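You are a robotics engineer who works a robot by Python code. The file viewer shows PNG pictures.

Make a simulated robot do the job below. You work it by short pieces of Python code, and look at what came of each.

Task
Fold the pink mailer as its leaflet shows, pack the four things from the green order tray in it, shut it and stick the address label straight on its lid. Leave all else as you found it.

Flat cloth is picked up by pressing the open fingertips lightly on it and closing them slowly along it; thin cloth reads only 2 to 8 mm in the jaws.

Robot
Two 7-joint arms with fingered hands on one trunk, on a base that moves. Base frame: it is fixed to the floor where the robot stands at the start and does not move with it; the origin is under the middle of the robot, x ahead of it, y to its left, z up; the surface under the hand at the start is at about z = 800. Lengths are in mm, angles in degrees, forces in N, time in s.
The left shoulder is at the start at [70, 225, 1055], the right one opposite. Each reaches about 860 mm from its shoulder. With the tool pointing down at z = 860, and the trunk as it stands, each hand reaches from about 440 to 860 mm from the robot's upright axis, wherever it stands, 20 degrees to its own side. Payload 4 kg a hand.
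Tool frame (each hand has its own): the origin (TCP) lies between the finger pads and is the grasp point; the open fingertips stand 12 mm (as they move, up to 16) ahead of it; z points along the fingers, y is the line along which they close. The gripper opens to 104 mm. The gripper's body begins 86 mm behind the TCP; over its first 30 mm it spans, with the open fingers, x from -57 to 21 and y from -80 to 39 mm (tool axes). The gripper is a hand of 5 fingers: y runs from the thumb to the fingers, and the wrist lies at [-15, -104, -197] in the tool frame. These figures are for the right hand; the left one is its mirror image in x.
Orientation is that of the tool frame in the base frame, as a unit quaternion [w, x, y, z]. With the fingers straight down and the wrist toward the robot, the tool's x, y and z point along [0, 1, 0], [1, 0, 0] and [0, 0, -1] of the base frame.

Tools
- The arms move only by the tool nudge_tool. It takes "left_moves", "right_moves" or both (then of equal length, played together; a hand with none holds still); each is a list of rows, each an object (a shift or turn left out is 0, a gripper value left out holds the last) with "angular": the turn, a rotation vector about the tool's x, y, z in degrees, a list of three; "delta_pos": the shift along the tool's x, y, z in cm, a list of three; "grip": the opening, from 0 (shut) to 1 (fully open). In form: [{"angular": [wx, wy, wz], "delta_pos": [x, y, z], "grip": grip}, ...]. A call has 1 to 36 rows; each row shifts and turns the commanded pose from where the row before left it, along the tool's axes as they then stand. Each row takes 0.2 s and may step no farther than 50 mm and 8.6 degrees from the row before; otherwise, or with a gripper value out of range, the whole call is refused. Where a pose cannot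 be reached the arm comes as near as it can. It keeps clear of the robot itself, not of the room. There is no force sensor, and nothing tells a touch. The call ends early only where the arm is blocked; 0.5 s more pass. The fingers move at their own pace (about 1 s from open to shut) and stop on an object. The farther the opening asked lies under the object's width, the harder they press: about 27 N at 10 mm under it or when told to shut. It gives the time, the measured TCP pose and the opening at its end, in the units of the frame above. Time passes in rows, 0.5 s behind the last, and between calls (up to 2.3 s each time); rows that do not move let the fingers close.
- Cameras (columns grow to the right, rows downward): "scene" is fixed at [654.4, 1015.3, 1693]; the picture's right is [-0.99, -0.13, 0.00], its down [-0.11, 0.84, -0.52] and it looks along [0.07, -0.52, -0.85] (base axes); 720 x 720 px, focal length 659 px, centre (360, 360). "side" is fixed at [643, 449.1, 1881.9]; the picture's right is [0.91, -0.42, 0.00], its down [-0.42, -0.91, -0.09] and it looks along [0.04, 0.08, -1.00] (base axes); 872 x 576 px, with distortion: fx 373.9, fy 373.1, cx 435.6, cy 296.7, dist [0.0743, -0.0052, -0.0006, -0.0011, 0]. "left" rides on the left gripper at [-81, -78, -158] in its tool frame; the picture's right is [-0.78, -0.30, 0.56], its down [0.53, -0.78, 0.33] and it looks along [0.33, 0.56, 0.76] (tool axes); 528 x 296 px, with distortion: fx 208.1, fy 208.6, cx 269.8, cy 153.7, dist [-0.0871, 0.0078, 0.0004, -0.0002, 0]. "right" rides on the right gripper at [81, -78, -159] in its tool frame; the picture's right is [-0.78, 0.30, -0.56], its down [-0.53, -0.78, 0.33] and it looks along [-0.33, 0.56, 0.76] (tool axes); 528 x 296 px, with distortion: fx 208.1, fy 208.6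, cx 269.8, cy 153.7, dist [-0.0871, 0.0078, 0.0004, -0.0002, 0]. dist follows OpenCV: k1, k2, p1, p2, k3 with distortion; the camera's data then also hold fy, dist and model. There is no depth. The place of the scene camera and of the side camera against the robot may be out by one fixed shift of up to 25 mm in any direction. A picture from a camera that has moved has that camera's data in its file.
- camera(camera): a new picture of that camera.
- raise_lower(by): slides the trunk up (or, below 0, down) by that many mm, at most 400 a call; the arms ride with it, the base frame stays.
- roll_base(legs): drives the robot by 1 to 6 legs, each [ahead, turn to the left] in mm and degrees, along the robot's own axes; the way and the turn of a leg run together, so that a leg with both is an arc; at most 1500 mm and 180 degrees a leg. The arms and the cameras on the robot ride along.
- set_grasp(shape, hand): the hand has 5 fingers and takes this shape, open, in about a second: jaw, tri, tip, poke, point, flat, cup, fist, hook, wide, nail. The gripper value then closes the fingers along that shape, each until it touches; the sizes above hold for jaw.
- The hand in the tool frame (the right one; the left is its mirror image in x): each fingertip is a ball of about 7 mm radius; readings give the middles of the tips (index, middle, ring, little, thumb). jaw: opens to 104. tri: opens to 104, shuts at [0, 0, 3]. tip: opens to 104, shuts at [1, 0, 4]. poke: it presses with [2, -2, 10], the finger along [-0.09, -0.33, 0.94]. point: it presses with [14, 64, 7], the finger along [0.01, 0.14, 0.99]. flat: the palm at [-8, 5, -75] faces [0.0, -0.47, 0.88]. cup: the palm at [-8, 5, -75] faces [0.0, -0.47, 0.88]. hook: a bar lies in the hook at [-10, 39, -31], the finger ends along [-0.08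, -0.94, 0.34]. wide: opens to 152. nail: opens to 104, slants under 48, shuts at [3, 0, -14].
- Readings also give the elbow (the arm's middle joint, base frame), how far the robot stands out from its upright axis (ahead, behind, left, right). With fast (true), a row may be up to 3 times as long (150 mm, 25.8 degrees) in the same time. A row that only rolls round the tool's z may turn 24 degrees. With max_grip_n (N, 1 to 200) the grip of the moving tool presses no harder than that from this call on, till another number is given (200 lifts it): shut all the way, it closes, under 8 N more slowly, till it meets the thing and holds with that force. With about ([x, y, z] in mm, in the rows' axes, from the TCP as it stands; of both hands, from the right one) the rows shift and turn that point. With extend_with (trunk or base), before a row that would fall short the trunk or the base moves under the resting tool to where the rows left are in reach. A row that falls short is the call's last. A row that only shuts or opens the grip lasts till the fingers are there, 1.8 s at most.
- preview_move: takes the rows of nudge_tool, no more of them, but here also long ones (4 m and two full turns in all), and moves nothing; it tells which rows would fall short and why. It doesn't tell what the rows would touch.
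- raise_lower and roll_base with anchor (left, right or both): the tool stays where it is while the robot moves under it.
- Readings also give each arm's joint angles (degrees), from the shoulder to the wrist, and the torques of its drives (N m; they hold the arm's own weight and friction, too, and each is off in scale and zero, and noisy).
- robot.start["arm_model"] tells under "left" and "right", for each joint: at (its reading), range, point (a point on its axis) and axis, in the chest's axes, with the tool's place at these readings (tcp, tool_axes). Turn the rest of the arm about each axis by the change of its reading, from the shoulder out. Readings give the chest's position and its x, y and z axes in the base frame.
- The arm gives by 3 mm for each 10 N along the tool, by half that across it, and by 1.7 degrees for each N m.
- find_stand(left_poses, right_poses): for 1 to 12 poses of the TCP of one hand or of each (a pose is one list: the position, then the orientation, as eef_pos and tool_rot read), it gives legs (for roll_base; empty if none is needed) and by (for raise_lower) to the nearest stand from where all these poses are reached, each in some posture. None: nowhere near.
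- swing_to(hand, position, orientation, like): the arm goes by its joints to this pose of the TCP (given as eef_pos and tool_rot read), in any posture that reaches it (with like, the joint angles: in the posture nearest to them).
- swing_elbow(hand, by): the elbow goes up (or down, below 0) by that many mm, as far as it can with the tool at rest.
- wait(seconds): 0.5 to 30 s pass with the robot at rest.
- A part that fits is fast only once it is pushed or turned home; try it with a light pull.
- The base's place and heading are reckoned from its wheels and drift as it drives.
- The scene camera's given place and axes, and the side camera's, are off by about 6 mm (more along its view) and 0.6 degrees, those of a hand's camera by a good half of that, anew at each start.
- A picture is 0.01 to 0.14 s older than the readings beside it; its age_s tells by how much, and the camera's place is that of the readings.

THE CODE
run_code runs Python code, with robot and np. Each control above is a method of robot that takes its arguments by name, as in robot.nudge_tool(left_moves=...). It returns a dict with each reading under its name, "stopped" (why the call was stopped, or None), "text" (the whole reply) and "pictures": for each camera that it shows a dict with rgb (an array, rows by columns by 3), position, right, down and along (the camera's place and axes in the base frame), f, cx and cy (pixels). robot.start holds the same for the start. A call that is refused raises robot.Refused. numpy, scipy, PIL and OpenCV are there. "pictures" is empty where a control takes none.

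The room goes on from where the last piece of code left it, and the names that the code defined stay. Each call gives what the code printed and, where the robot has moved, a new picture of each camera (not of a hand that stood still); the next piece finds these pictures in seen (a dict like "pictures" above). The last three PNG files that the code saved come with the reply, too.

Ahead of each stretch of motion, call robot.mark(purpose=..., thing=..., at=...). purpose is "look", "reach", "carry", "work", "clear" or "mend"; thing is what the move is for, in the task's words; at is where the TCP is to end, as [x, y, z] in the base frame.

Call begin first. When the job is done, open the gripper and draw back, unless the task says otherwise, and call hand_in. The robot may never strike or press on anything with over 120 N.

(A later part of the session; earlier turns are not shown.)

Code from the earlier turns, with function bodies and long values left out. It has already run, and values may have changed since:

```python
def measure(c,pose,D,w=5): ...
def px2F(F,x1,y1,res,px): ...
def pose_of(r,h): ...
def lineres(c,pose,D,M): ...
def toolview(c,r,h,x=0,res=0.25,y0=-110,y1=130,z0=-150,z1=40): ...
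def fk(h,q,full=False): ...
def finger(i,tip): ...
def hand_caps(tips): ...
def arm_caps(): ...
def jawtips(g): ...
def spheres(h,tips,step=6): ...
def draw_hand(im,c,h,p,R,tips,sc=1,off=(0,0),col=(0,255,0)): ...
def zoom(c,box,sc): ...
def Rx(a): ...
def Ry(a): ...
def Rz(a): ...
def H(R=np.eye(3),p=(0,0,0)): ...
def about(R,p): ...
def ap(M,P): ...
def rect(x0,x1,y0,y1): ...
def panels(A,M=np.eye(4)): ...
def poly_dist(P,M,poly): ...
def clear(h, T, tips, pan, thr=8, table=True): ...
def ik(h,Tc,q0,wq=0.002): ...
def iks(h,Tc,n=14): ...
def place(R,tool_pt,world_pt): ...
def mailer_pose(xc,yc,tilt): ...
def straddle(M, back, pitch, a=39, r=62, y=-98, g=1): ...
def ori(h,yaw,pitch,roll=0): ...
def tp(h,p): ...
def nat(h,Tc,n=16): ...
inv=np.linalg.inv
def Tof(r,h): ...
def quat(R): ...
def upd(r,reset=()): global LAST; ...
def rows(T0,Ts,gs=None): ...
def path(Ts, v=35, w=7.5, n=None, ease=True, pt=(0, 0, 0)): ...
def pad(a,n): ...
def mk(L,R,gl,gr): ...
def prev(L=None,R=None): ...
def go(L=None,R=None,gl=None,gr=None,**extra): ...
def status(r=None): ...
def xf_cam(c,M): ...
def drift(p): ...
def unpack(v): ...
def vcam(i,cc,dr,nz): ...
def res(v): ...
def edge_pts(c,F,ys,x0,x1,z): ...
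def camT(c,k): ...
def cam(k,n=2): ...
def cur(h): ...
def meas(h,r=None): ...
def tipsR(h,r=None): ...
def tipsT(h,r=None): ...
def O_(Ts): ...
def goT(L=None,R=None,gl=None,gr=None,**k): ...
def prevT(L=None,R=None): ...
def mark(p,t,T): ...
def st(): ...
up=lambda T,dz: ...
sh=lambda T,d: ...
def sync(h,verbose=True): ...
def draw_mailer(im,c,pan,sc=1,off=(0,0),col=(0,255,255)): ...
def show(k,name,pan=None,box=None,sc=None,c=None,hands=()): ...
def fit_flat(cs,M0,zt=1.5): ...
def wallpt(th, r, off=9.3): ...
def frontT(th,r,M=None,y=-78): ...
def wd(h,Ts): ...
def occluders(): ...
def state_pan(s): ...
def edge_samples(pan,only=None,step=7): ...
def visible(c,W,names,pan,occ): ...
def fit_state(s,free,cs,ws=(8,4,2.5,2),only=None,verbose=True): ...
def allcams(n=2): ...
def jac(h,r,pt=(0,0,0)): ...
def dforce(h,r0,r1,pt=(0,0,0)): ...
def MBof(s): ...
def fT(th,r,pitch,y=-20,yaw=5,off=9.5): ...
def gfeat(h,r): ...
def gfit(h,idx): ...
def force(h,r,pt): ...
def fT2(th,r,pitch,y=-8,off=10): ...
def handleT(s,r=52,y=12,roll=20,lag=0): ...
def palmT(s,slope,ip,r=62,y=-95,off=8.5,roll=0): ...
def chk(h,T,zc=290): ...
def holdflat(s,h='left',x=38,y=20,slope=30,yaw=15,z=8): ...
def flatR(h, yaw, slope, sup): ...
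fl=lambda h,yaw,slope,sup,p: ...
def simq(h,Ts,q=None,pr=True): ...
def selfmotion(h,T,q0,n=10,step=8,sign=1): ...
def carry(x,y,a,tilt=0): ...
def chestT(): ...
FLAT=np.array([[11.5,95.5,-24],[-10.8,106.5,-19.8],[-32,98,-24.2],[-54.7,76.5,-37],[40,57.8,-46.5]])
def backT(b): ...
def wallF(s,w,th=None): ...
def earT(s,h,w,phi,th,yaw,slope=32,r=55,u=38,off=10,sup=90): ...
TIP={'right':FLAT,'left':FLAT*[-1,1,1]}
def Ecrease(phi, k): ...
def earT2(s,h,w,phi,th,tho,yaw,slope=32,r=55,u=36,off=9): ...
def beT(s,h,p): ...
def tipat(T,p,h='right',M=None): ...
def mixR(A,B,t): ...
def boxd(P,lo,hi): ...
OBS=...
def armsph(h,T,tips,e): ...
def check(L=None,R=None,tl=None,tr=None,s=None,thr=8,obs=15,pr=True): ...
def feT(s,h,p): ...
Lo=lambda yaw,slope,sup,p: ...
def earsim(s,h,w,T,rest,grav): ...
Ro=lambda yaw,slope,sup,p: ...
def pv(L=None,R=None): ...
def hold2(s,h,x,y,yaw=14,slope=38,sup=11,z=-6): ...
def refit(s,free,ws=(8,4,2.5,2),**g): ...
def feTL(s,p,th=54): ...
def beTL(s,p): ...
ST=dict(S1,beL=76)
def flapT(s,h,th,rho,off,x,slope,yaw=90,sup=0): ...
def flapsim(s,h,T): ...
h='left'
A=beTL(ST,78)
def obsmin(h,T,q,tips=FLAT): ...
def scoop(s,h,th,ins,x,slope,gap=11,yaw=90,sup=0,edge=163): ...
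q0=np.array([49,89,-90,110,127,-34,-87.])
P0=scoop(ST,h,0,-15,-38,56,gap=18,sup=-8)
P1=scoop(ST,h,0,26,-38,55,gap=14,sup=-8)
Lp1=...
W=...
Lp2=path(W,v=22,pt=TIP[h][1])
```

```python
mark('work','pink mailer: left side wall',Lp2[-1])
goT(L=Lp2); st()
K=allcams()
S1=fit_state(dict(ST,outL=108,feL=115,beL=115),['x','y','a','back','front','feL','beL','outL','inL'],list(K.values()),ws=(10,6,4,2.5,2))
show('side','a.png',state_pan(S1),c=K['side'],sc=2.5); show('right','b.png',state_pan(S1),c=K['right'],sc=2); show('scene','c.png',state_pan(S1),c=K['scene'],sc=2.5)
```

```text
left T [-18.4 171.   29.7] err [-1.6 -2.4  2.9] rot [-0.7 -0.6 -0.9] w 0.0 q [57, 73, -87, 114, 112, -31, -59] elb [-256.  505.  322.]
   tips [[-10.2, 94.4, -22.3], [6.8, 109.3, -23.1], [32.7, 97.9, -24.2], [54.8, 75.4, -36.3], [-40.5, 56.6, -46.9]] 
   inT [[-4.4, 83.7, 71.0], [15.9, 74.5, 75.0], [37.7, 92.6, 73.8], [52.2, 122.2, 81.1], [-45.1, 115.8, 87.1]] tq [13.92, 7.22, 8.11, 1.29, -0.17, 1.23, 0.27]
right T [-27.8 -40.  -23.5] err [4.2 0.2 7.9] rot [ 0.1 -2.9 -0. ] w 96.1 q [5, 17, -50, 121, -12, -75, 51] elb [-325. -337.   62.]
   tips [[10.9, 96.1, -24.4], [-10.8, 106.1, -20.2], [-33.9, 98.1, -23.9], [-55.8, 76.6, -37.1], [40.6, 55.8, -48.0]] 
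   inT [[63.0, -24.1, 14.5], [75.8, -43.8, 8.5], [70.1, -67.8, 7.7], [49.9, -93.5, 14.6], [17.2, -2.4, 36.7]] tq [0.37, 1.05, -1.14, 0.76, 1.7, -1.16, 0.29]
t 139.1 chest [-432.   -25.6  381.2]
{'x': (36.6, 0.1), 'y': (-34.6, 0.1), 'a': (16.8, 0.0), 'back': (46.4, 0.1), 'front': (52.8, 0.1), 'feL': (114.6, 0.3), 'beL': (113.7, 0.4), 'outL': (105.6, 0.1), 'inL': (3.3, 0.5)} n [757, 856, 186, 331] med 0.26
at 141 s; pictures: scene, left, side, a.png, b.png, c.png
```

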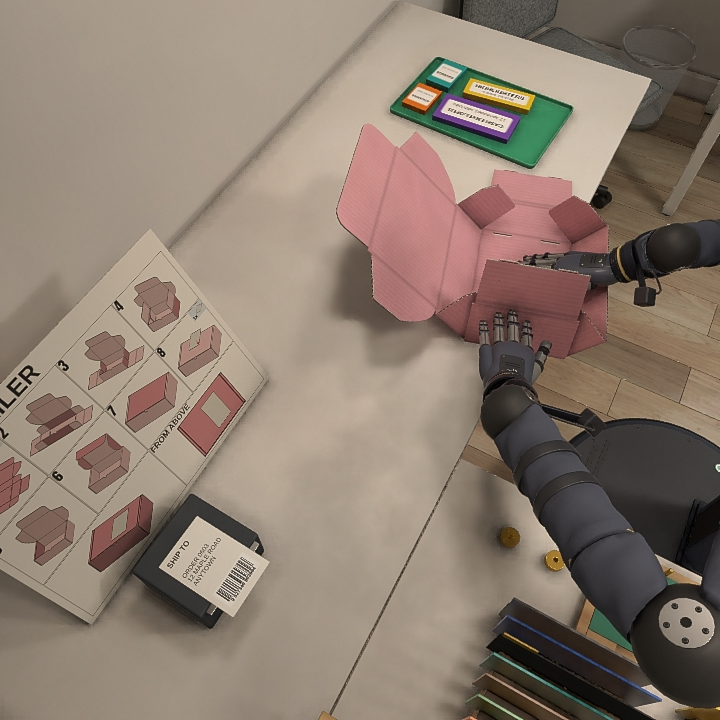

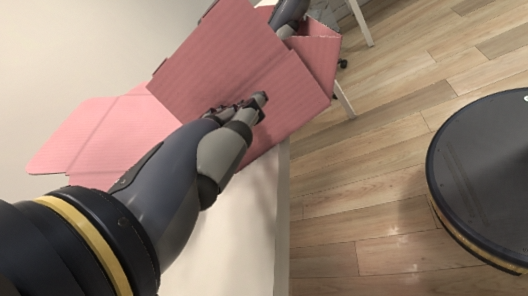

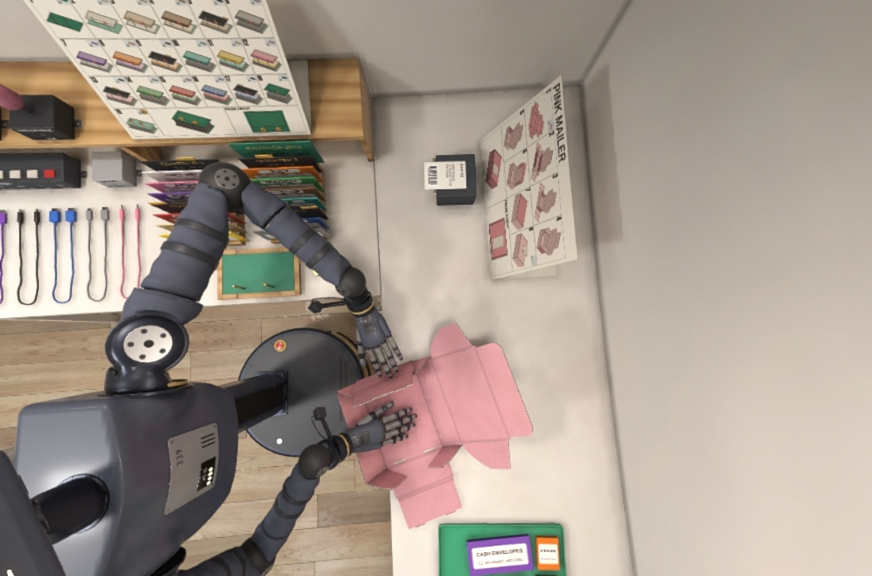

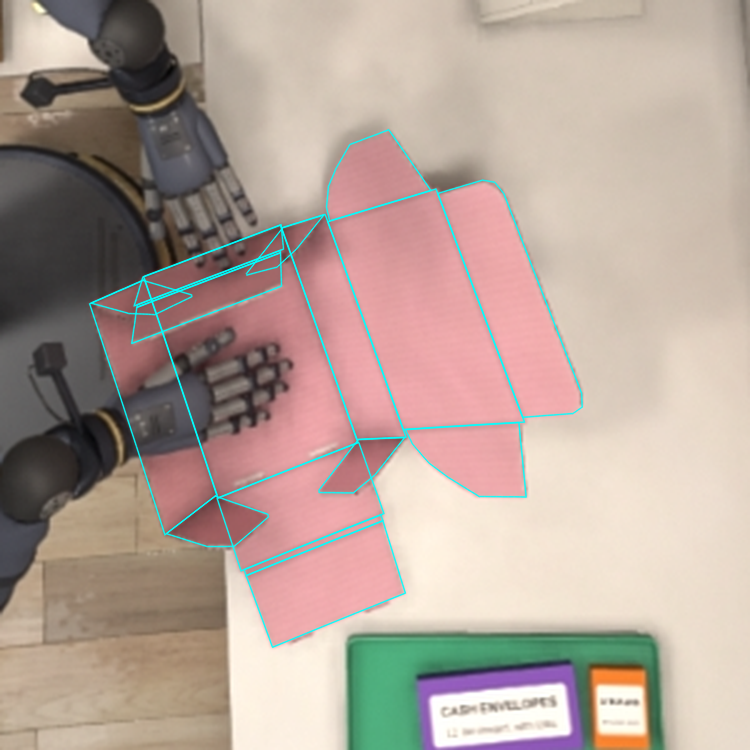

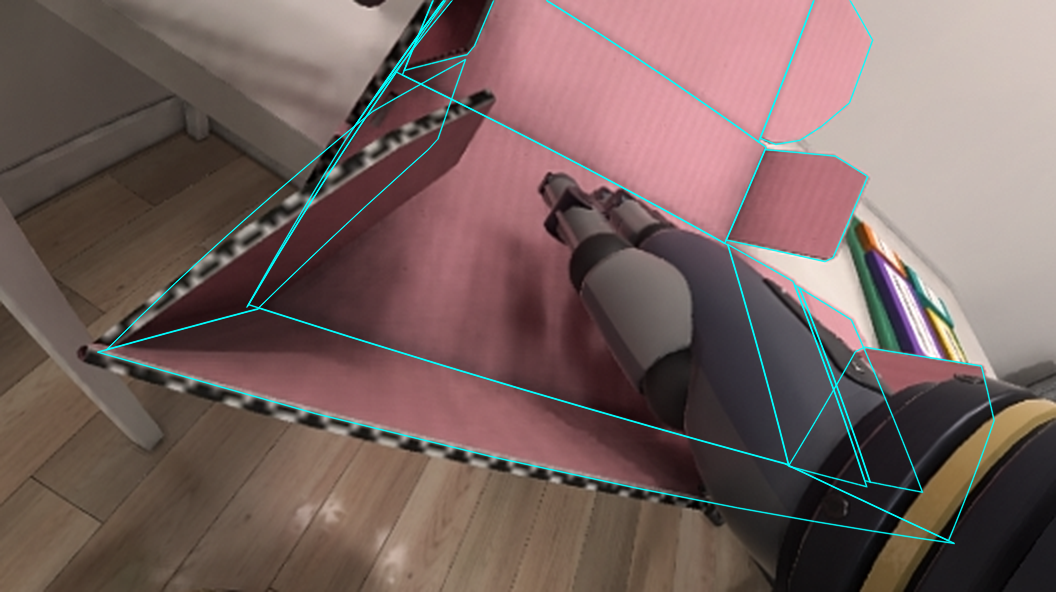

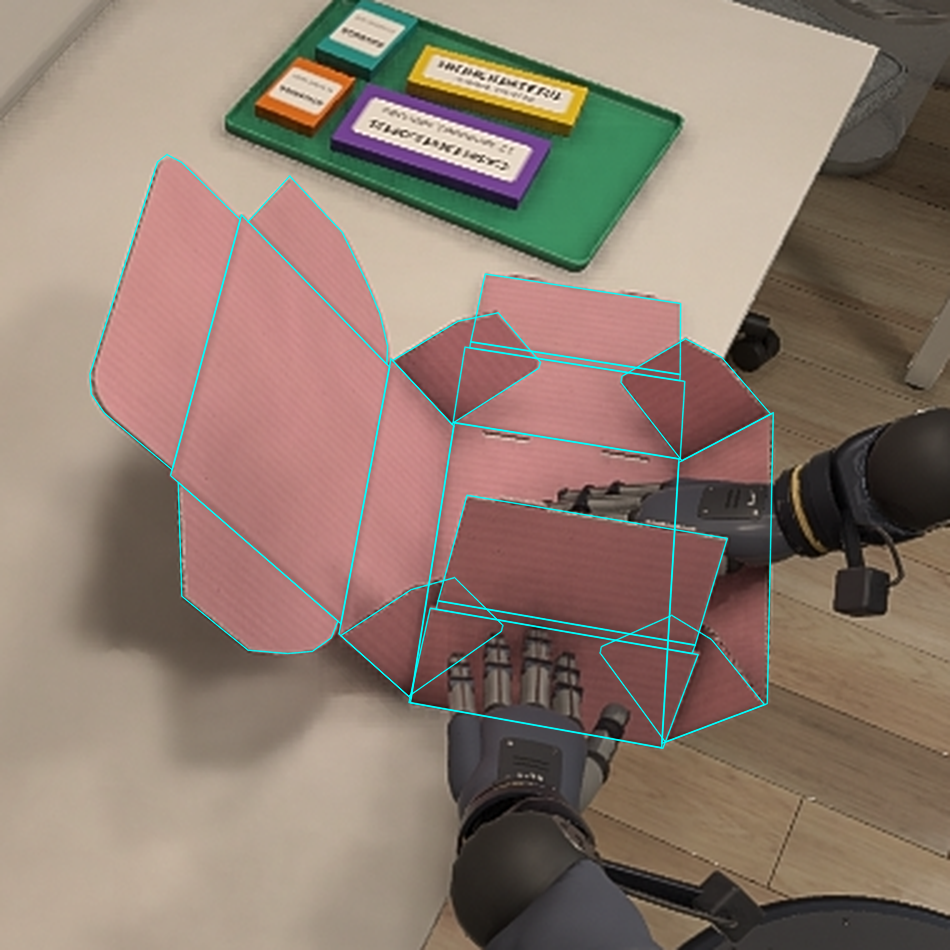

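```python
ST=dict(S1,outL=51,inL=0,feL=73,beL=74); MB=MBof(ST)
Lo=lambda yaw,slope,sup,p: MB@fl('left',yaw,slope,sup,p); Ro=lambda yaw,slope,sup,p: MB@fl('right',yaw,slope,sup,p)
Lh=Lo(80,46,0,(16,16,3))
Lp=path([cur('left'),flapT(ST,'left',80,72,11,16,31),flapT(ST,'left',52,92,13,12,28),Lo(88,26,0,(10,258,96)),Lo(86,26,0,(10,256,152)),Lo(83,32,0,(12,170,150)),Lo(81,42,0,(15,60,75)),up(Lh,22),Lh],v=34,w=7,pt=TIP['left'][1])
R0=cur('right'); Rd=Ro(56,36,0,(42,-252,1))
Rp=[R0]*5+path([R0,up(R0,30),Ro(8,32,5,(40,-60,112)),Ro(38,30,0,(30,-165,125)),Ro(54,34,0,(40,-240,60)),up(Rd,20),Rd],v=34,w=7,pt=FLAT[1])
print(len(Lp),len(Rp),wd('left',Lp),wd('right',Rp)); check(Lp,Rp,s=ST,thr=14,obs=20); simq('left',Lp); simq('right',Rp)
```

```text
17 20 [383, 387, 399, 404, 405, 387, 373, 354, 333, 320, 316, 319, 327, 338, 354, 368, 375] [350, 350, 350, 350, 350, 340, 318, 295, 281, 282, 293, 311, 338, 371, 407, 452, 499, 530, 549, 554]
0  l:beL/R3:-1 l:outL/L3:13 l:brL/L2:10 l:inL/palm:-14 r:table/R3:-8 r:base/M3:-8 r:front/palm:-3
1  l:outL/I3:-1 l:brL/I3:-2 l:inL/M1:-9 r:table/R3:-8 r:base/M3:-8 r:front/palm:-3
2  l:outL/M3:10 l:brL/M3:5 l:inL/M3:0 r:table/R3:-8 r:base/M3:-8 r:front/palm:-3
3  r:table/R3:-8 r:base/M3:-8 r:front/palm:-3
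4  r:table/R3:-8 r:base/M3:-8 r:front/palm:-3
5  r:base/R3:2 r:front/T1:10
15  l:base/I3:12 l:feL/T1:14 l:inL/wrist:10
16  l:table/I3:0 l:base/I3:-2 l:feL/T1:6 l:beL/palm:12 l:inL/wrist:1
17  l:table/I3:0 l:base/I3:-2 l:feL/T1:6 l:beL/palm:12 l:inL/wrist:1
18  l:table/I3:0 l:base/I3:-2 l:feL/T1:6 l:beL/palm:12 l:inL/wrist:1 r:tray/L2:4 r:inR/M3:7
19  l:table/I3:0 l:base/I3:-2 l:feL/T1:6 l:beL/palm:12 l:inL/wrist:1 r:tray/L2:-8 r:table/M3:-5 r:inR/M3:-6
end q {'left': [46, 50, -74, 116, 57, -51, 1], 'right': [35, 47, -36, 67, 100, -71, -80]}
   ([56, 75, -86, 114, 115, -31, -62], [-267, 511, 325], 0)
   ([48, 83, -83, 110, 138, -34, -90], [-308, 523, 344], 0)
   ([45, 93, -81, 109, 151, -41, -103], [-348, 529, 380], 0)
   ([48, 99, -77, 116, 149, -42, -93], [-377, 527, 408], 0)
   ([45, 93, -68, 125, 124, -34, -62], [-348, 528, 387], 0)
   ([47, 81, -65, 129, 94, -39, -28], [-298, 521, 341], 0)
   ([48, 67, -68, 126, 74, -46, -9], [-241, 494, 291], 0)
   ([48, 54, -71, 121, 61, -53, 1], [-194, 451, 248], 0)
   ([46, 50, -74, 116, 57, -51, 1], [-189, 437, 229], 0)
   ([46, 50, -74, 116, 57, -51, 1], [-189, 437, 229], 0)
   ([5, 17, -49, 120, -9, -76, 50], [-324, -335, 64], 0)
   ([5, 17, -49, 120, -9, -76, 50], [-324, -335, 64], 0)
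   ([8, 18, -48, 127, -5, -82, 46], [-306, -341, 69], 0)
   ([15, 35, -36, 134, 21, -73, 31], [-283, -435, 119], 0)
   ([18, 59, -30, 123, 64, -49, -3], [-298, -529, 215], 0)
   ([27, 59, -31, 97, 99, -59, -52], [-274, -532, 231], 0)
   ([35, 48, -36, 68, 100, -71, -78], [-223, -492, 205], 0)
   ([35, 47, -36, 67, 100, -71, -80], [-222, -488, 200], 0)
at 141 s; pictures: none, as the robot has not moved
```

```python
Lh=Lo(82,49,0,(19,18,3))
Lp=path([cur('left'),flapT(ST,'left',80,72,11,16,31),flapT(ST,'left',52,92,13,12,28),Lo(88,26,0,(10,258,96)),Lo(86,26,0,(10,256,152)),Lo(84,33,0,(14,170,150)),Lo(83,44,0,(18,60,75)),up(Lh,22),Lh],v=34,w=7,pt=TIP['left'][1])
Rd=Ro(56,38,0,(30,-222,1))
Rp=[R0]*5+path([R0,up(R0,30),Ro(8,32,5,(40,-60,112)),Ro(38,30,0,(26,-160,128)),Ro(54,35,0,(28,-218,70)),up(Rd,20),Rd],v=34,w=7,pt=FLAT[1])
check(Lp,Rp,tl=FLAT,tr=FLAT,s=ST,thr=14,obs=20)
if pv(Lp,Rp):
    mark('reach','pink mailer: base (left hand) and right side flap (right hand)',Rp[-1])
    goT(L=Lp,R=Rp); st()
    K=allcams()
    S1=refit(ST,['back','front','feL','beL','outL','inL'],ws=(16,8,4,2.5,2))
    show('side','a.png',state_pan(S1),c=K['side'],sc=2.5)
```

```text
0  l:beL/R3:-1 l:brL/L2:10 l:inL/palm:-14 r:table/M3:-7 r:base/M3:-8 r:front/palm:-3
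1  l:outL/I3:1 l:brL/I3:-1 l:inL/M2:-10 r:table/M3:-7 r:base/M3:-8 r:front/palm:-3
2  l:outL/M3:11 l:brL/M3:6 l:inL/M3:4 r:table/M3:-7 r:base/M3:-8 r:front/palm:-3
3  r:table/M3:-7 r:base/M3:-8 r:front/palm:-3
4  r:table/M3:-7 r:base/M3:-8 r:front/palm:-3
5  r:table/M3:4 r:base/M3:2 r:front/T1:9
15  l:base/M3:9
16  l:table/M3:-3 l:base/M3:-5 l:beL/palm:12 l:inL/wrist:11
17  l:table/M3:-3 l:base/M3:-5 l:beL/palm:12 l:inL/wrist:11
18  l:table/M3:-3 l:base/M3:-5 l:beL/palm:12 l:inL/wrist:11 r:tray/L1:17 r:brR/M3:9 r:inR/M3:6
19  l:table/M3:-3 l:base/M3:-5 l:beL/palm:12 l:inL/wrist:11 r:tray/L1:7 r:table/M3:-5 r:outR/I3:7 r:brR/I3:1 r:inR/M3:-7
end q {'left': [49, 49, -74, 115, 60, -55, -2], 'right': [32, 50, -37, 77, 97, -67, -72]}
left T [-3.3 80.9 -3.8] err [ 2.1 -0.8  1. ] rot [-0.8 -0.6  0.3] w 0.0 q [50, 50, -76, 115, 61, -53, -1] elb [-177.  437.  239.]
   tips [[-12.3, 93.6, -22.5], [11.2, 106.5, -20.5], [32.7, 97.9, -24.2], [54.8, 75.4, -36.3], [-40.5, 56.6, -46.9]] 
   inT [[25.8, -10.6, 10.5], [52.5, -12.1, 7.5], [68.4, 4.5, 12.0], [79.4, 33.2, 26.0], [-14.5, 8.9, 38.0]] tq [14.3, 4.87, 5.99, 3.29, -0.24, 0.27, -0.13]
right T [  89.6 -335.1  -26.9] err [ 1.5 -0.1  0.4] rot [ 0.8 -0.7 -0.2] w 0.1 q [30, 49, -35, 77, 97, -68, -73] elb [-241. -499.  194.]
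   tips [[11.2, 97.4, -25.2], [-11.0, 108.8, -22.8], [-33.4, 97.7, -25.9], [-55.8, 76.6, -37.1], [40.6, 55.8, -48.0]] 
   inT [[106.9, -241.8, 8.4], [131.5, -237.4, 7.4], [149.5, -255.0, 9.5], [164.1, -282.8, 18.5], [65.6, -274.7, 26.5]] tq [10.56, 6.55, 3.86, 3.12, -0.15, 0.13, 0.25]
t 145.1 chest [-431.   -26.6  381.4]
{'x': (31.4, 0.1), 'y': (-36.1, 0.1), 'a': (15.9, 0.0), 'back': (46.3, 0.1), 'front': (58.5, 0.2), 'feL': (71.6, 0.2), 'beL': (73.7, 0.4), 'outL': (52.0, 0.2), 'inL': (-0.8, 0.6)} n [722, 848, 418, 296] med 0.31
at 145 s; pictures: scene, right, left, side, a.png
```

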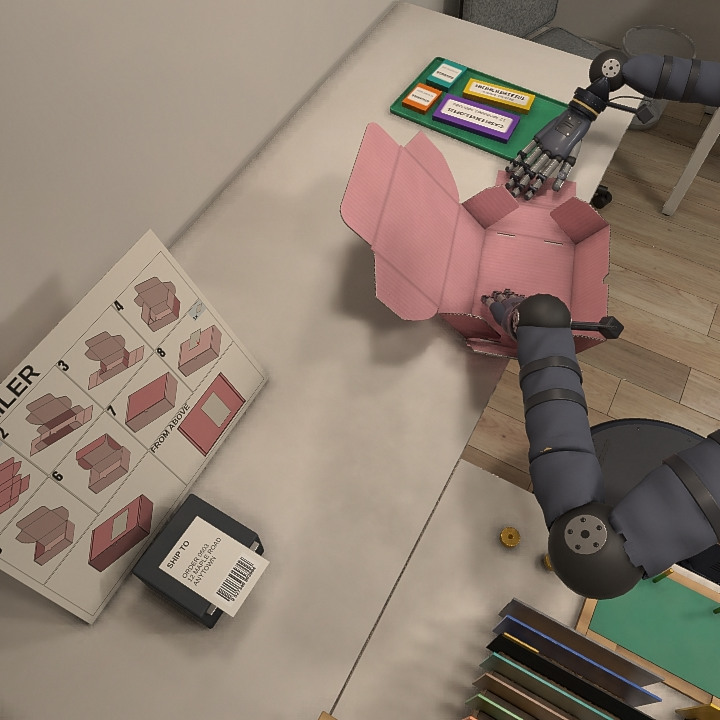

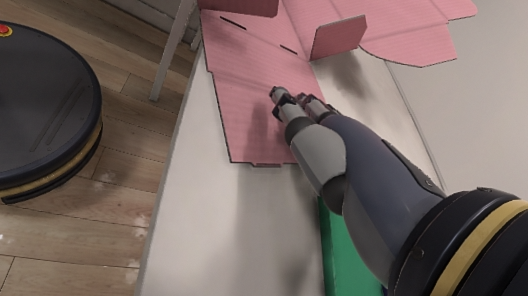

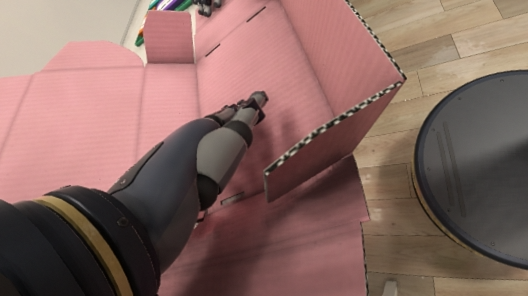

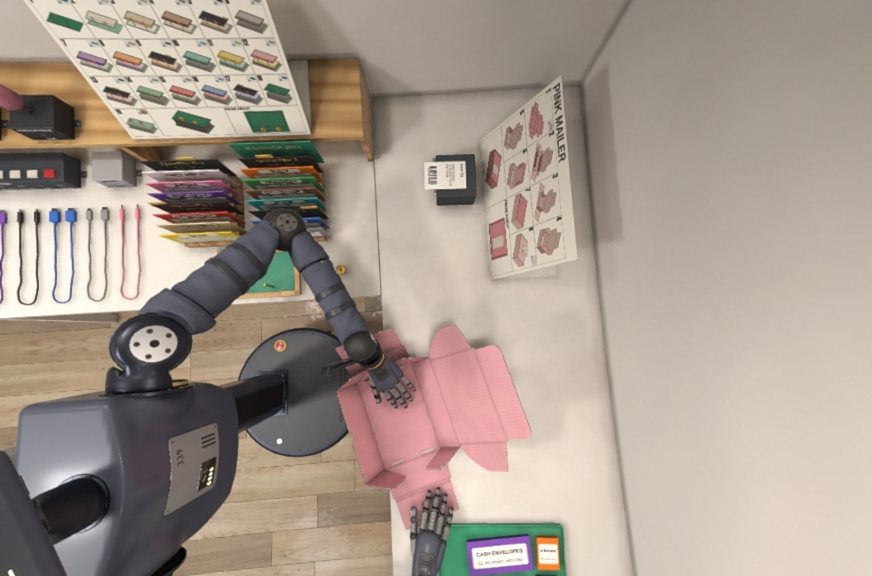

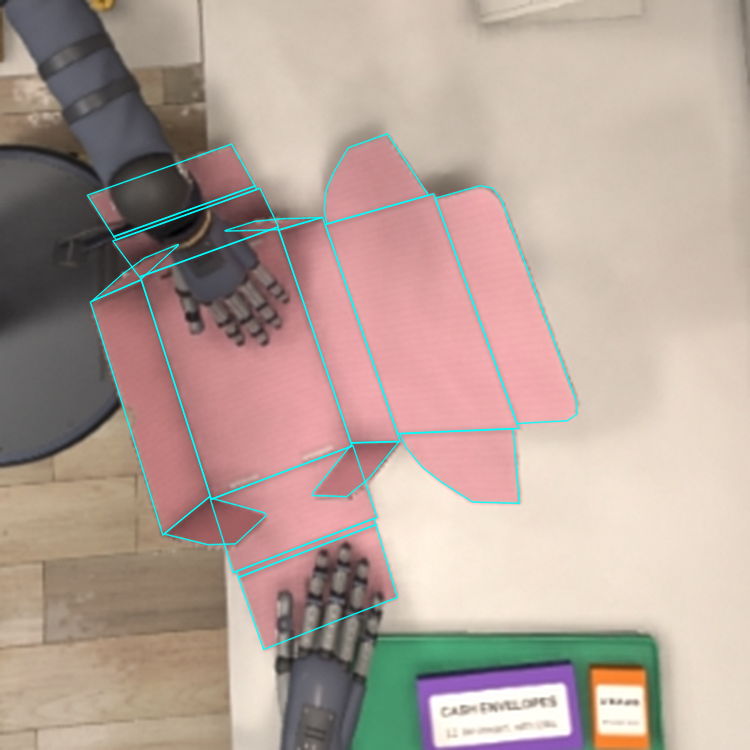

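```python
ST=S1; pl=ap(meas('left'),TIP['left'][1]); pl[2]=0
L0=cur('left'); R0=up(cur('right'),-2.5)
angs=[2,6.5,11,15.5,20,23,24]
Lp=[about(Rz(-a),pl)@L0 for a in angs]
Rp=[]
for a in angs:
    T=about(Rz(-a),pl)@R0; Rp.append(about(Rz(0.4*a),ap(T,FLAT[1]))@T)
print(ap(Rp[-1],FLAT).round())
if pv(Lp,Rp):
    mark('work','pink mailer: swing the right flap over the table edge',Rp[-1])
    goT(L=Lp,R=Rp); st()
    K=allcams()
    best=None
    S1=refit(dict(ST,x=24,y=-26,a=-6),['back','front','feL','beL','outL'],ws=(16,8,4,2.5,2))
    show('side','a.png',state_pan(S1),c=K['side'],sc=2.5)
```

```text
[[   6. -248.    3.]
 [  31. -250.   -1.]
 [  44. -269.    3.]
 [  52. -300.   14.]
 [ -39. -267.   22.]]
left T [36.9 96.5 -3.8] err [-0.8 -0.5  1. ] rot [-0.7 -0.3 -0.4] w 0.0 q [56, 46, -76, 99, 87, -58, -44] elb [-145.  416.  250.]
   tips [[-12.4, 96.2, -25.1], [11.2, 108.3, -21.5], [32.7, 97.9, -24.2], [54.8, 75.4, -36.3], [-40.5, 56.6, -46.9]] 
   inT [[25.1, -1.7, 12.4], [48.8, -13.3, 7.9], [70.2, -3.0, 11.6], [92.1, 18.5, 25.8], [-3.4, 35.6, 37.6]] tq [18.6, 3.73, 7.65, 2.28, -0.21, 0.24, -0.1]
right T [ -27.1 -333.4  -25.9] err [6.2 0.1 3.9] rot [ 1.3 -1.6 -0.7] w 0.1 q [0, 71, -28, 108, 98, -37, -54] elb [-356. -562.  264.]
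   tips [[12.2, 96.4, -24.4], [-12.1, 107.6, -20.7], [-31.4, 97.5, -24.1], [-55.8, 76.6, -37.1], [40.6, 55.8, -48.0]] 
   inT [[11.8, -248.4, 10.0], [38.6, -251.6, 8.0], [49.3, -270.7, 10.3], [57.8, -302.6, 21.0], [-35.5, -269.5, 28.1]] tq [2.26, 11.86, 2.29, 1.27, -0.55, -1.08, 0.0]
t 147.0 chest [-431.3  -26.3  381.8]
{'x': (18.1, 0.1), 'y': (-28.2, 0.1), 'a': (-4.3, 0.0), 'back': (46.7, 0.1), 'front': (58.2, 0.2), 'feL': (70.0, 0.2), 'beL': (72.5, 1.1), 'outL': (49.0, 0.2)} n [679, 842, 356, 337] med 0.27
at 147 s; pictures: scene, right, left, side, a.png
```

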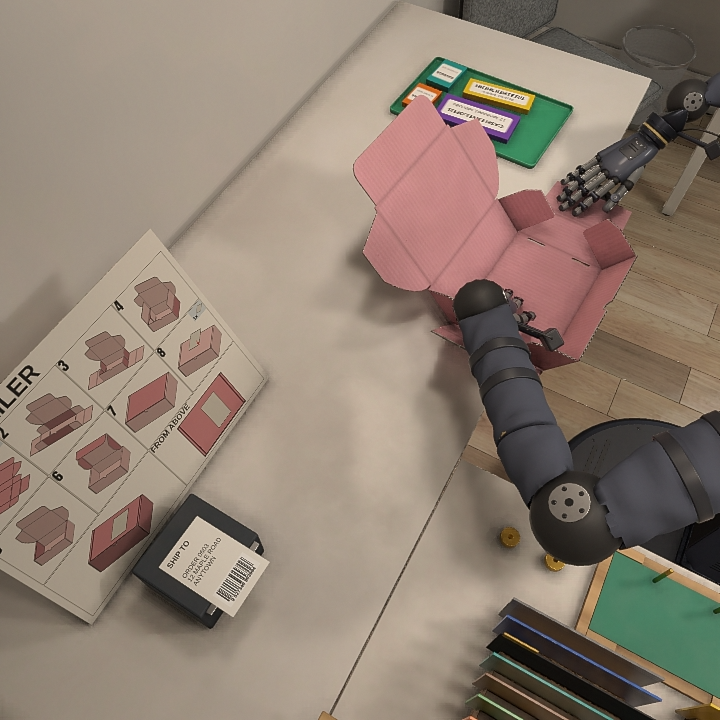

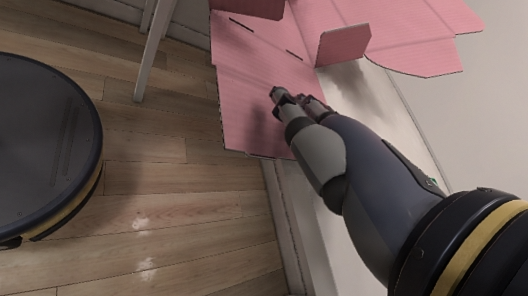

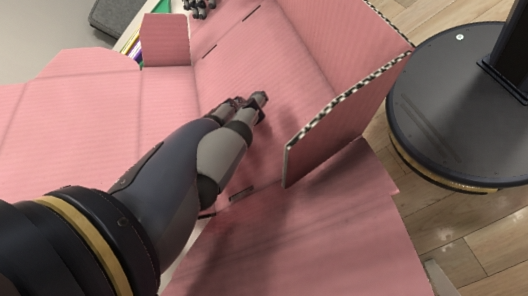

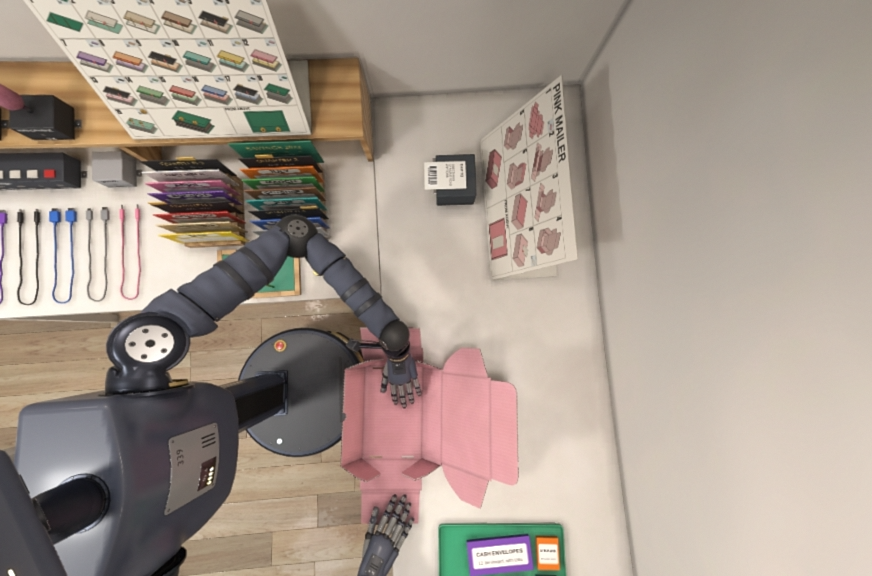

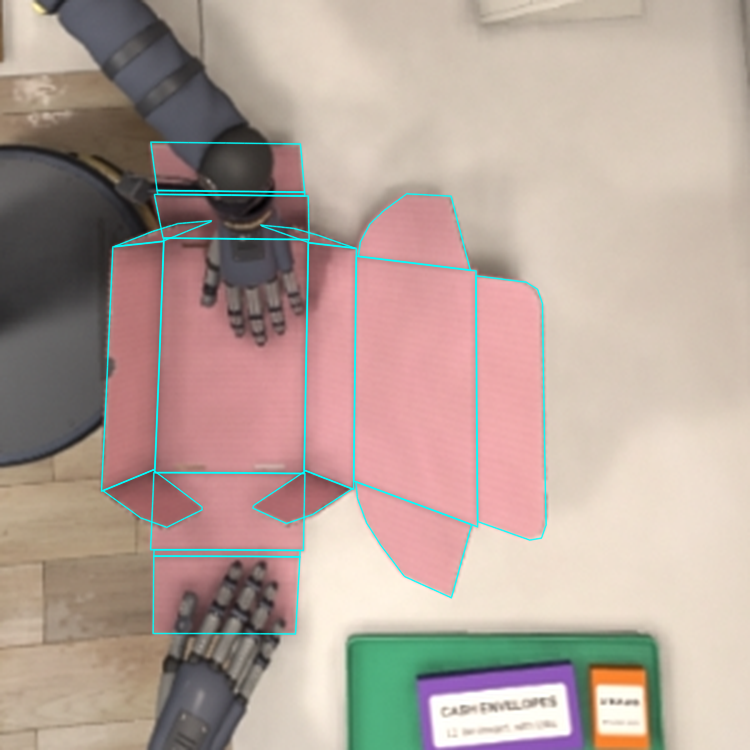

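```python
ST=S1; MB=MBof(ST); h='right'
Lo=lambda yaw,slope,sup,p: MB@fl('left',yaw,slope,sup,p); Ro=lambda yaw,slope,sup,p: MB@fl('right',yaw,slope,sup,p)
pl=ap(inv(MB)@cur('left'),TIP['left'][1]); print(pl)
Lh=Lo(84,49,15,(pl[0],pl[1],-5)); print(ap(inv(MB)@Lh@H(Rx(-2.4),(0,0,0)),TIP['left']).round(1))
Lp=path([cur('left'),Lh],n=3,pt=TIP['left'][1])
P0=scoop(ST,h,0,-15,-46,46,gap=18,yaw=76); P1=scoop(ST,h,0,28,-42,46,gap=14,yaw=76)
R0=cur(h)
Rp1=path([R0,sh(R0,(-4,-6,24)),tipat(mixR(R0,P0,0.8),(-35,-310,28),h),P0,P1],v=28,w=7,pt=FLAT[1])
W=[P1,scoop(ST,h,0,30,-42,46,gap=8,yaw=76),scoop(ST,h,14,33,-40,44,gap=9,yaw=77),scoop(ST,h,30,38,-32,40,gap=9,yaw=79),flapT(ST,h,48,112,11,-16,36,82),flapT(ST,h,68,82,11,2,33,85),flapT(ST,h,88,68,11,18,32,86),flapT(ST,h,104,66,11,24,32,86)]
Rp2=path(W,v=22,pt=FLAT[1])
print(len(Rp1),len(Rp2),wd(h,Rp1+Rp2)); check(Lp,Rp1,tl=FLAT,tr=FLAT,s=ST,thr=6,obs=20); check(None,Rp1+Rp2,tr=FLAT); simq(h,Rp1+Rp2)
print([flapsim(ST,h,T) for T in Rp1[-3:]+Rp2])
```

```text
[30.44287934 19.64653365  3.        ]
[[  7.7  24.1   8.2]
 [ 31.1  20.2  -0.5]
 [ 49.4  34.5   0.8]
 [ 66.9  61.4  11.2]
 [-25.7  51.1  38.1]]
9 12 [397, 395, 401, 408, 411, 411, 419, 420, 421, 416, 409, 403, 400, 398, 397, 400, 407, 416, 424, 428, 428]
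0  l:table/M3:-5 l:base/M3:-7 l:beL/palm:2
1  l:table/M3:-7 l:base/R3:-7 l:beL/palm:0
2  l:table/M3:-7 l:base/M3:-6 l:beL/palm:-1
3  l:table/M3:-7 l:base/M3:-6 l:beL/palm:-1
4  l:table/M3:-7 l:base/M3:-6 l:beL/palm:-1
5  l:table/M3:-7 l:base/M3:-6 l:beL/palm:-1
6  l:table/M3:-7 l:base/M3:-6 l:beL/palm:-1
7  l:table/M3:-7 l:base/M3:-6 l:beL/palm:-1
8  l:table/M3:-7 l:base/M3:-6 l:beL/palm:-1 r:table/L3:3
end q {'left': [55, 46, -76, 99, 87, -59, -29], 'right': [-11, 78, -21, 105, 105, -47, -73]}
8  r:table/L3:3
9  r:table/L3:1
end q {'left': [56, 45, -76, 99, 86, -59, -43], 'right': [20, 54, -30, 103, 98, -66, -63]}
   ([0, 74, -28, 110, 97, -39, -51], [-352, -567, 280], 0)
   ([-12, 89, -21, 108, 122, -38, -75], [-354, -583, 366], 0)
   ([-17, 91, -22, 105, 124, -40, -86], [-353, -583, 375], 0)
   ([-10, 78, -21, 106, 104, -47, -72], [-365, -574, 304], 0)
   ([-10, 82, -17, 110, 113, -50, -73], [-359, -579, 330], 0)
   ([3, 72, -19, 109, 109, -60, -69], [-345, -565, 277], 0)
   ([17, 58, -27, 104, 101, -66, -66], [-301, -530, 214], 0)
   ([20, 54, -30, 103, 98, -66, -63], [-282, -515, 198], 0)
[None, (-5, 'M3', 171), (-3, 'M2', 168), (2, 'M2', 170), (10, 'M2', 169), (17, 'M2', 168), (25, 'M2', 164), (32, 'M2', 166), (39, 'M2', 140), (48, 'M3', 110), (56, 'M3', 96), (66, 'M3', 83), (79, 'M3', 72), (95, 'M3', 67), (102, 'M3', 67)]
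at 147 s; pictures: none, as the robot has not moved
```

```python
Lh=Lo(79,49,16,(pl[0],pl[1],-5)); Lp=path([cur('left'),Lh],n=3,pt=TIP['left'][1])
P0=scoop(ST,h,0,-15,-52,46,gap=18,yaw=74,sup=-7); P1=scoop(ST,h,0,28,-48,46,gap=14,yaw=74,sup=-7)
Rp1=[R0]+path([R0,sh(R0,(-4,-6,24)),tipat(mixR(R0,P0,0.8),(-40,-310,28),h),P0,P1],v=28,w=7,pt=FLAT[1])
W=[P1,scoop(ST,h,0,30,-48,46,gap=8,yaw=74,sup=-7),scoop(ST,h,14,33,-45,44,gap=9,yaw=76,sup=-4),scoop(ST,h,30,38,-34,40,gap=9,yaw=79),flapT(ST,h,48,112,11,-16,36,82),flapT(ST,h,68,82,11,2,33,85),flapT(ST,h,88,68,11,18,32,86),flapT(ST,h,104,66,11,24,32,86)]
Rp2=path(W,v=22,pt=FLAT[1])
check(Lp,Rp1,tl=FLAT,tr=FLAT,s=ST,thr=6,obs=20); check(None,Rp1+Rp2,tr=FLAT)
if pv(Lp,Rp1+Rp2):
    mark('reach','pink mailer: right side wall',Rp1[-1])
    goT(L=Lp,R=Rp1); st()
    K=allcams()
    S1=refit(ST,['back','front','feR','beR','outL','outR'],ws=(6,4,2.5,2))
    show('right','b.png',state_pan(S1),c=K['right'],sc=2)
```

```text
path: n too small
0  l:table/M3:-4 l:base/M3:-6 l:beL/palm:3 r:table/M3:-7 r:brR/I3:1 r:inR/M3:-6
1  l:table/M3:-7 l:base/M3:-7 l:beL/palm:4
2  l:table/M3:-7 l:base/R3:-6 l:beL/palm:4
3  l:table/M3:-7 l:base/M3:-6 l:beL/palm:4
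4  l:table/M3:-7 l:base/M3:-6 l:beL/palm:4
5  l:table/M3:-7 l:base/M3:-6 l:beL/palm:4
6  l:table/M3:-7 l:base/M3:-6 l:beL/palm:4
7  l:table/M3:-7 l:base/M3:-6 l:beL/palm:4
8  l:table/M3:-7 l:base/M3:-6 l:beL/palm:4
9  l:table/M3:-7 l:base/M3:-6 l:beL/palm:4
end q {'left': [54, 47, -76, 103, 83, -57, -20], 'right': [-14, 81, -20, 107, 106, -42, -79]}
0  r:table/M3:-7
end q {'left': [56, 45, -76, 99, 86, -59, -43], 'right': [20, 54, -30, 103, 98, -67, -63]}
left T [ 5.5 85.3 -2.8] err [ 1.7 -2.3  5.9] rot [-2.5 -1.4 -0.4] w 0.0 q [54, 48, -76, 104, 85, -54, -22] elb [-162.  430.  244.]
   tips [[-12.4, 96.2, -25.1], [11.0, 106.7, -20.3], [32.9, 96.3, -24.1], [54.8, 75.4, -36.3], [-40.5, 56.6, -46.9]] 
   inT [[27.0, -10.5, 17.0], [51.2, -13.3, 7.6], [69.3, 3.2, 8.3], [85.9, 29.5, 18.0], [-7.0, 18.3, 46.1]] tq [11.84, 6.93, 2.06, 0.5, -1.02, -1.27, 0.01]
right T [ -87.2 -405.2  -43.8] err [-1.2  0.1 -0. ] rot [0.  0.2 0.1] w 0.1 q [-13, 82, -23, 107, 108, -40, -79] elb [-364. -577.  327.]
   tips [[10.7, 96.4, -24.7], [-11.2, 106.1, -20.3], [-31.4, 97.5, -24.1], [-55.8, 76.6, -37.1], [40.6, 55.8, -48.0]] 
   inT [[-73.3, -307.7, -25.4], [-49.4, -304.5, -28.5], [-32.5, -317.8, -22.6], [-15.4, -343.3, -6.6], [-114.4, -337.2, -2.4]] tq [6.05, 12.98, 6.5, 2.14, 0.4, 0.48, 0.24]
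t 150.1 chest [-432.   -28.9  380.1]
{'x': (17.6, 0.1), 'y': (-27.9, 0.1), 'a': (-5.8, 0.0), 'back': (47.1, 0.1), 'front': (59.1, 0.2), 'feR': (69.7, 0.6), 'beR': (75.4, 0.4), 'outL': (49.3, 0.2), 'outR': (0.6, 0.1)} n [723, 854, 410, 435] med 0.28
at 150 s; pictures: scene, right, left, side, b.png
```

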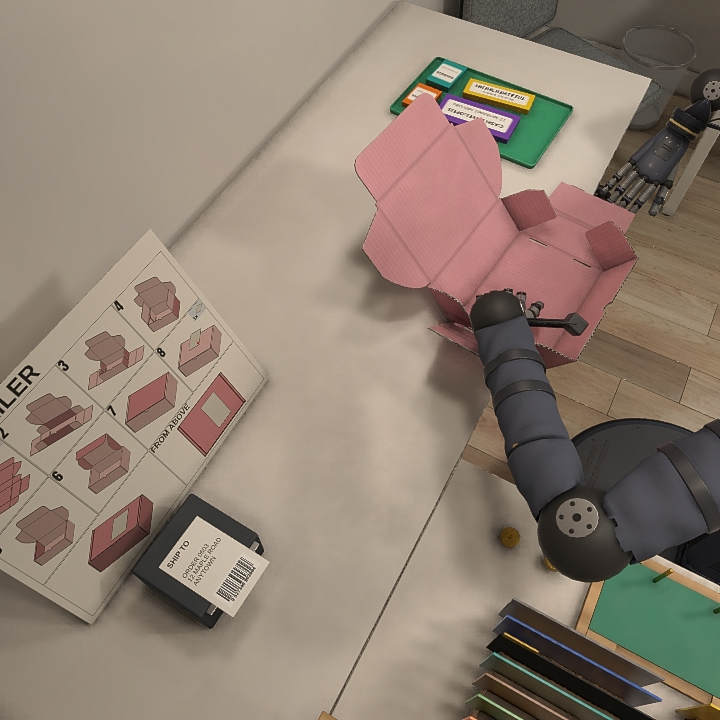

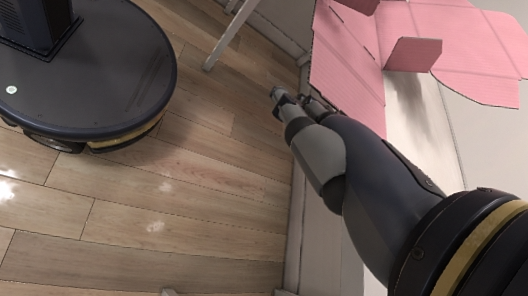

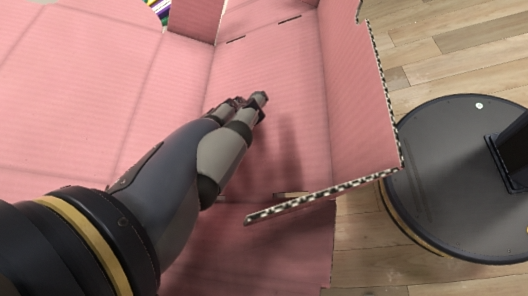

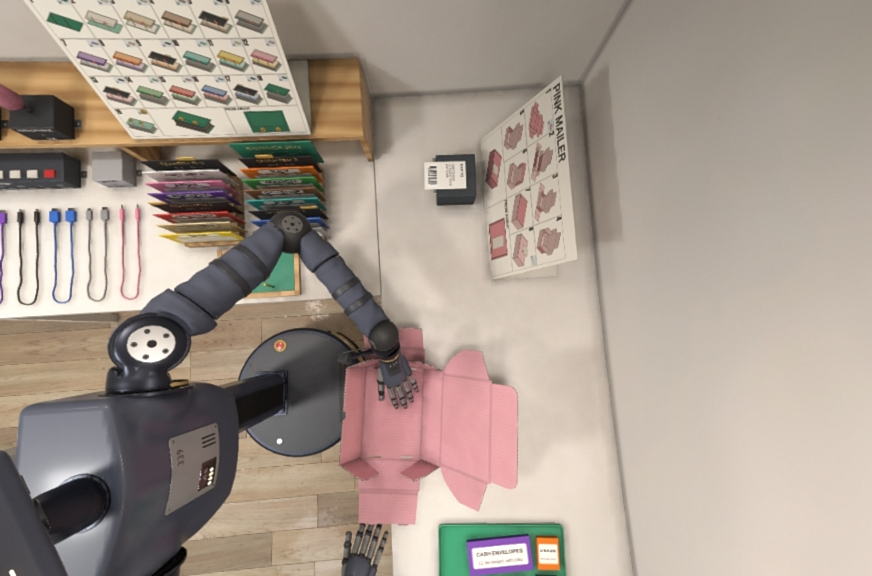

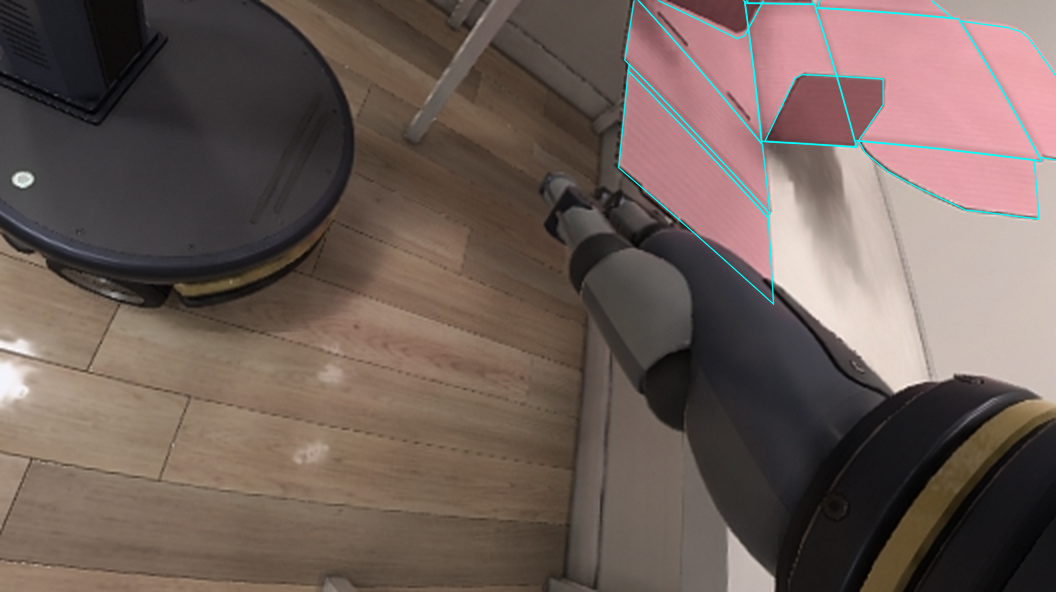

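```python
ST=S1; MB=MBof(ST)
W=[cur(h),scoop(ST,h,0,30,-42,46,gap=8,yaw=75,sup=-7),scoop(ST,h,14,33,-40,44,gap=9,yaw=77,sup=-4),scoop(ST,h,30,38,-31,40,gap=9,yaw=80),flapT(ST,h,48,112,11,-14,36,83),flapT(ST,h,68,82,11,4,33,86),flapT(ST,h,88,68,11,20,32,87),flapT(ST,h,104,66,11,26,32,87)]
Rp2=path(W,v=22,pt=FLAT[1]); check(None,Rp2,tr=FLAT)
if pv(None,Rp2):
    mark('work','pink mailer: right side wall',Rp2[-1])
    goT(R=Rp2); st()
    K=allcams()
    S1=fit_state(dict(ST,outR=101,feR=110,beR=110),['x','y','a','back','front','feR','beR','outR','inR'],list(K.values()),ws=(10,6,4,2.5,2))
    show('side','a.png',state_pan(S1),c=K['side'],sc=2.5); show('left','b.png',state_pan(S1),c=K['left'],sc=2)
```

```text
end q {'left': [55, 48, -77, 103, 84, -56, -20], 'right': [21, 55, -31, 104, 98, -65, -62]}
left T [ 6.1 84.8 -2.7] err [ 2.3 -2.8  6. ] rot [-2.4 -1.5  0.1] w 0.0 q [54, 48, -76, 104, 85, -54, -21] elb [-161.  428.  248.]
   tips [[-12.4, 96.2, -25.1], [11.0, 106.7, -20.3], [32.9, 96.3, -24.1], [54.8, 75.4, -36.3], [-40.5, 56.6, -46.9]] 
   inT [[28.3, -10.9, 17.1], [52.5, -13.5, 7.6], [70.5, 3.1, 8.4], [86.9, 29.6, 18.2], [-6.0, 17.6, 46.1]] tq [12.22, 5.3, 1.5, 1.08, -0.87, -1.32, -0.02]
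right T [   4.3 -246.    32.3] err [-0.8  2.8  4.6] rot [ 1.5 -0.7  1. ] w 0.1 q [20, 55, -30, 103, 100, -66, -64] elb [-286. -515.  200.]
   tips [[10.7, 96.4, -24.7], [-3.6, 111.2, -27.6], [-31.4, 97.5, -24.1], [-55.8, 76.6, -37.1], [40.6, 55.8, -48.0]] 
   inT [[5.3, -156.7, 77.5], [21.3, -144.9, 83.7], [47.2, -161.2, 77.5], [68.1, -187.5, 85.8], [-30.5, -196.9, 91.0]] tq [8.44, 9.05, 5.56, 0.95, -0.98, 1.08, 0.47]
t 153.0 chest [-433.4  -26.5  379.7]
{'x': (19.0, 0.1), 'y': (-27.1, 0.1), 'a': (-5.4, 0.0), 'back': (46.9, 0.1), 'front': (58.1, 0.2), 'feR': (115.7, 0.5), 'beR': (107.7, 0.3), 'outR': (99.9, 0.2), 'inR': (8.7, 0.5)} n [721, 846, 395, 251] med 0.33
at 153 s; pictures: scene, right, side, a.png, b.png
```

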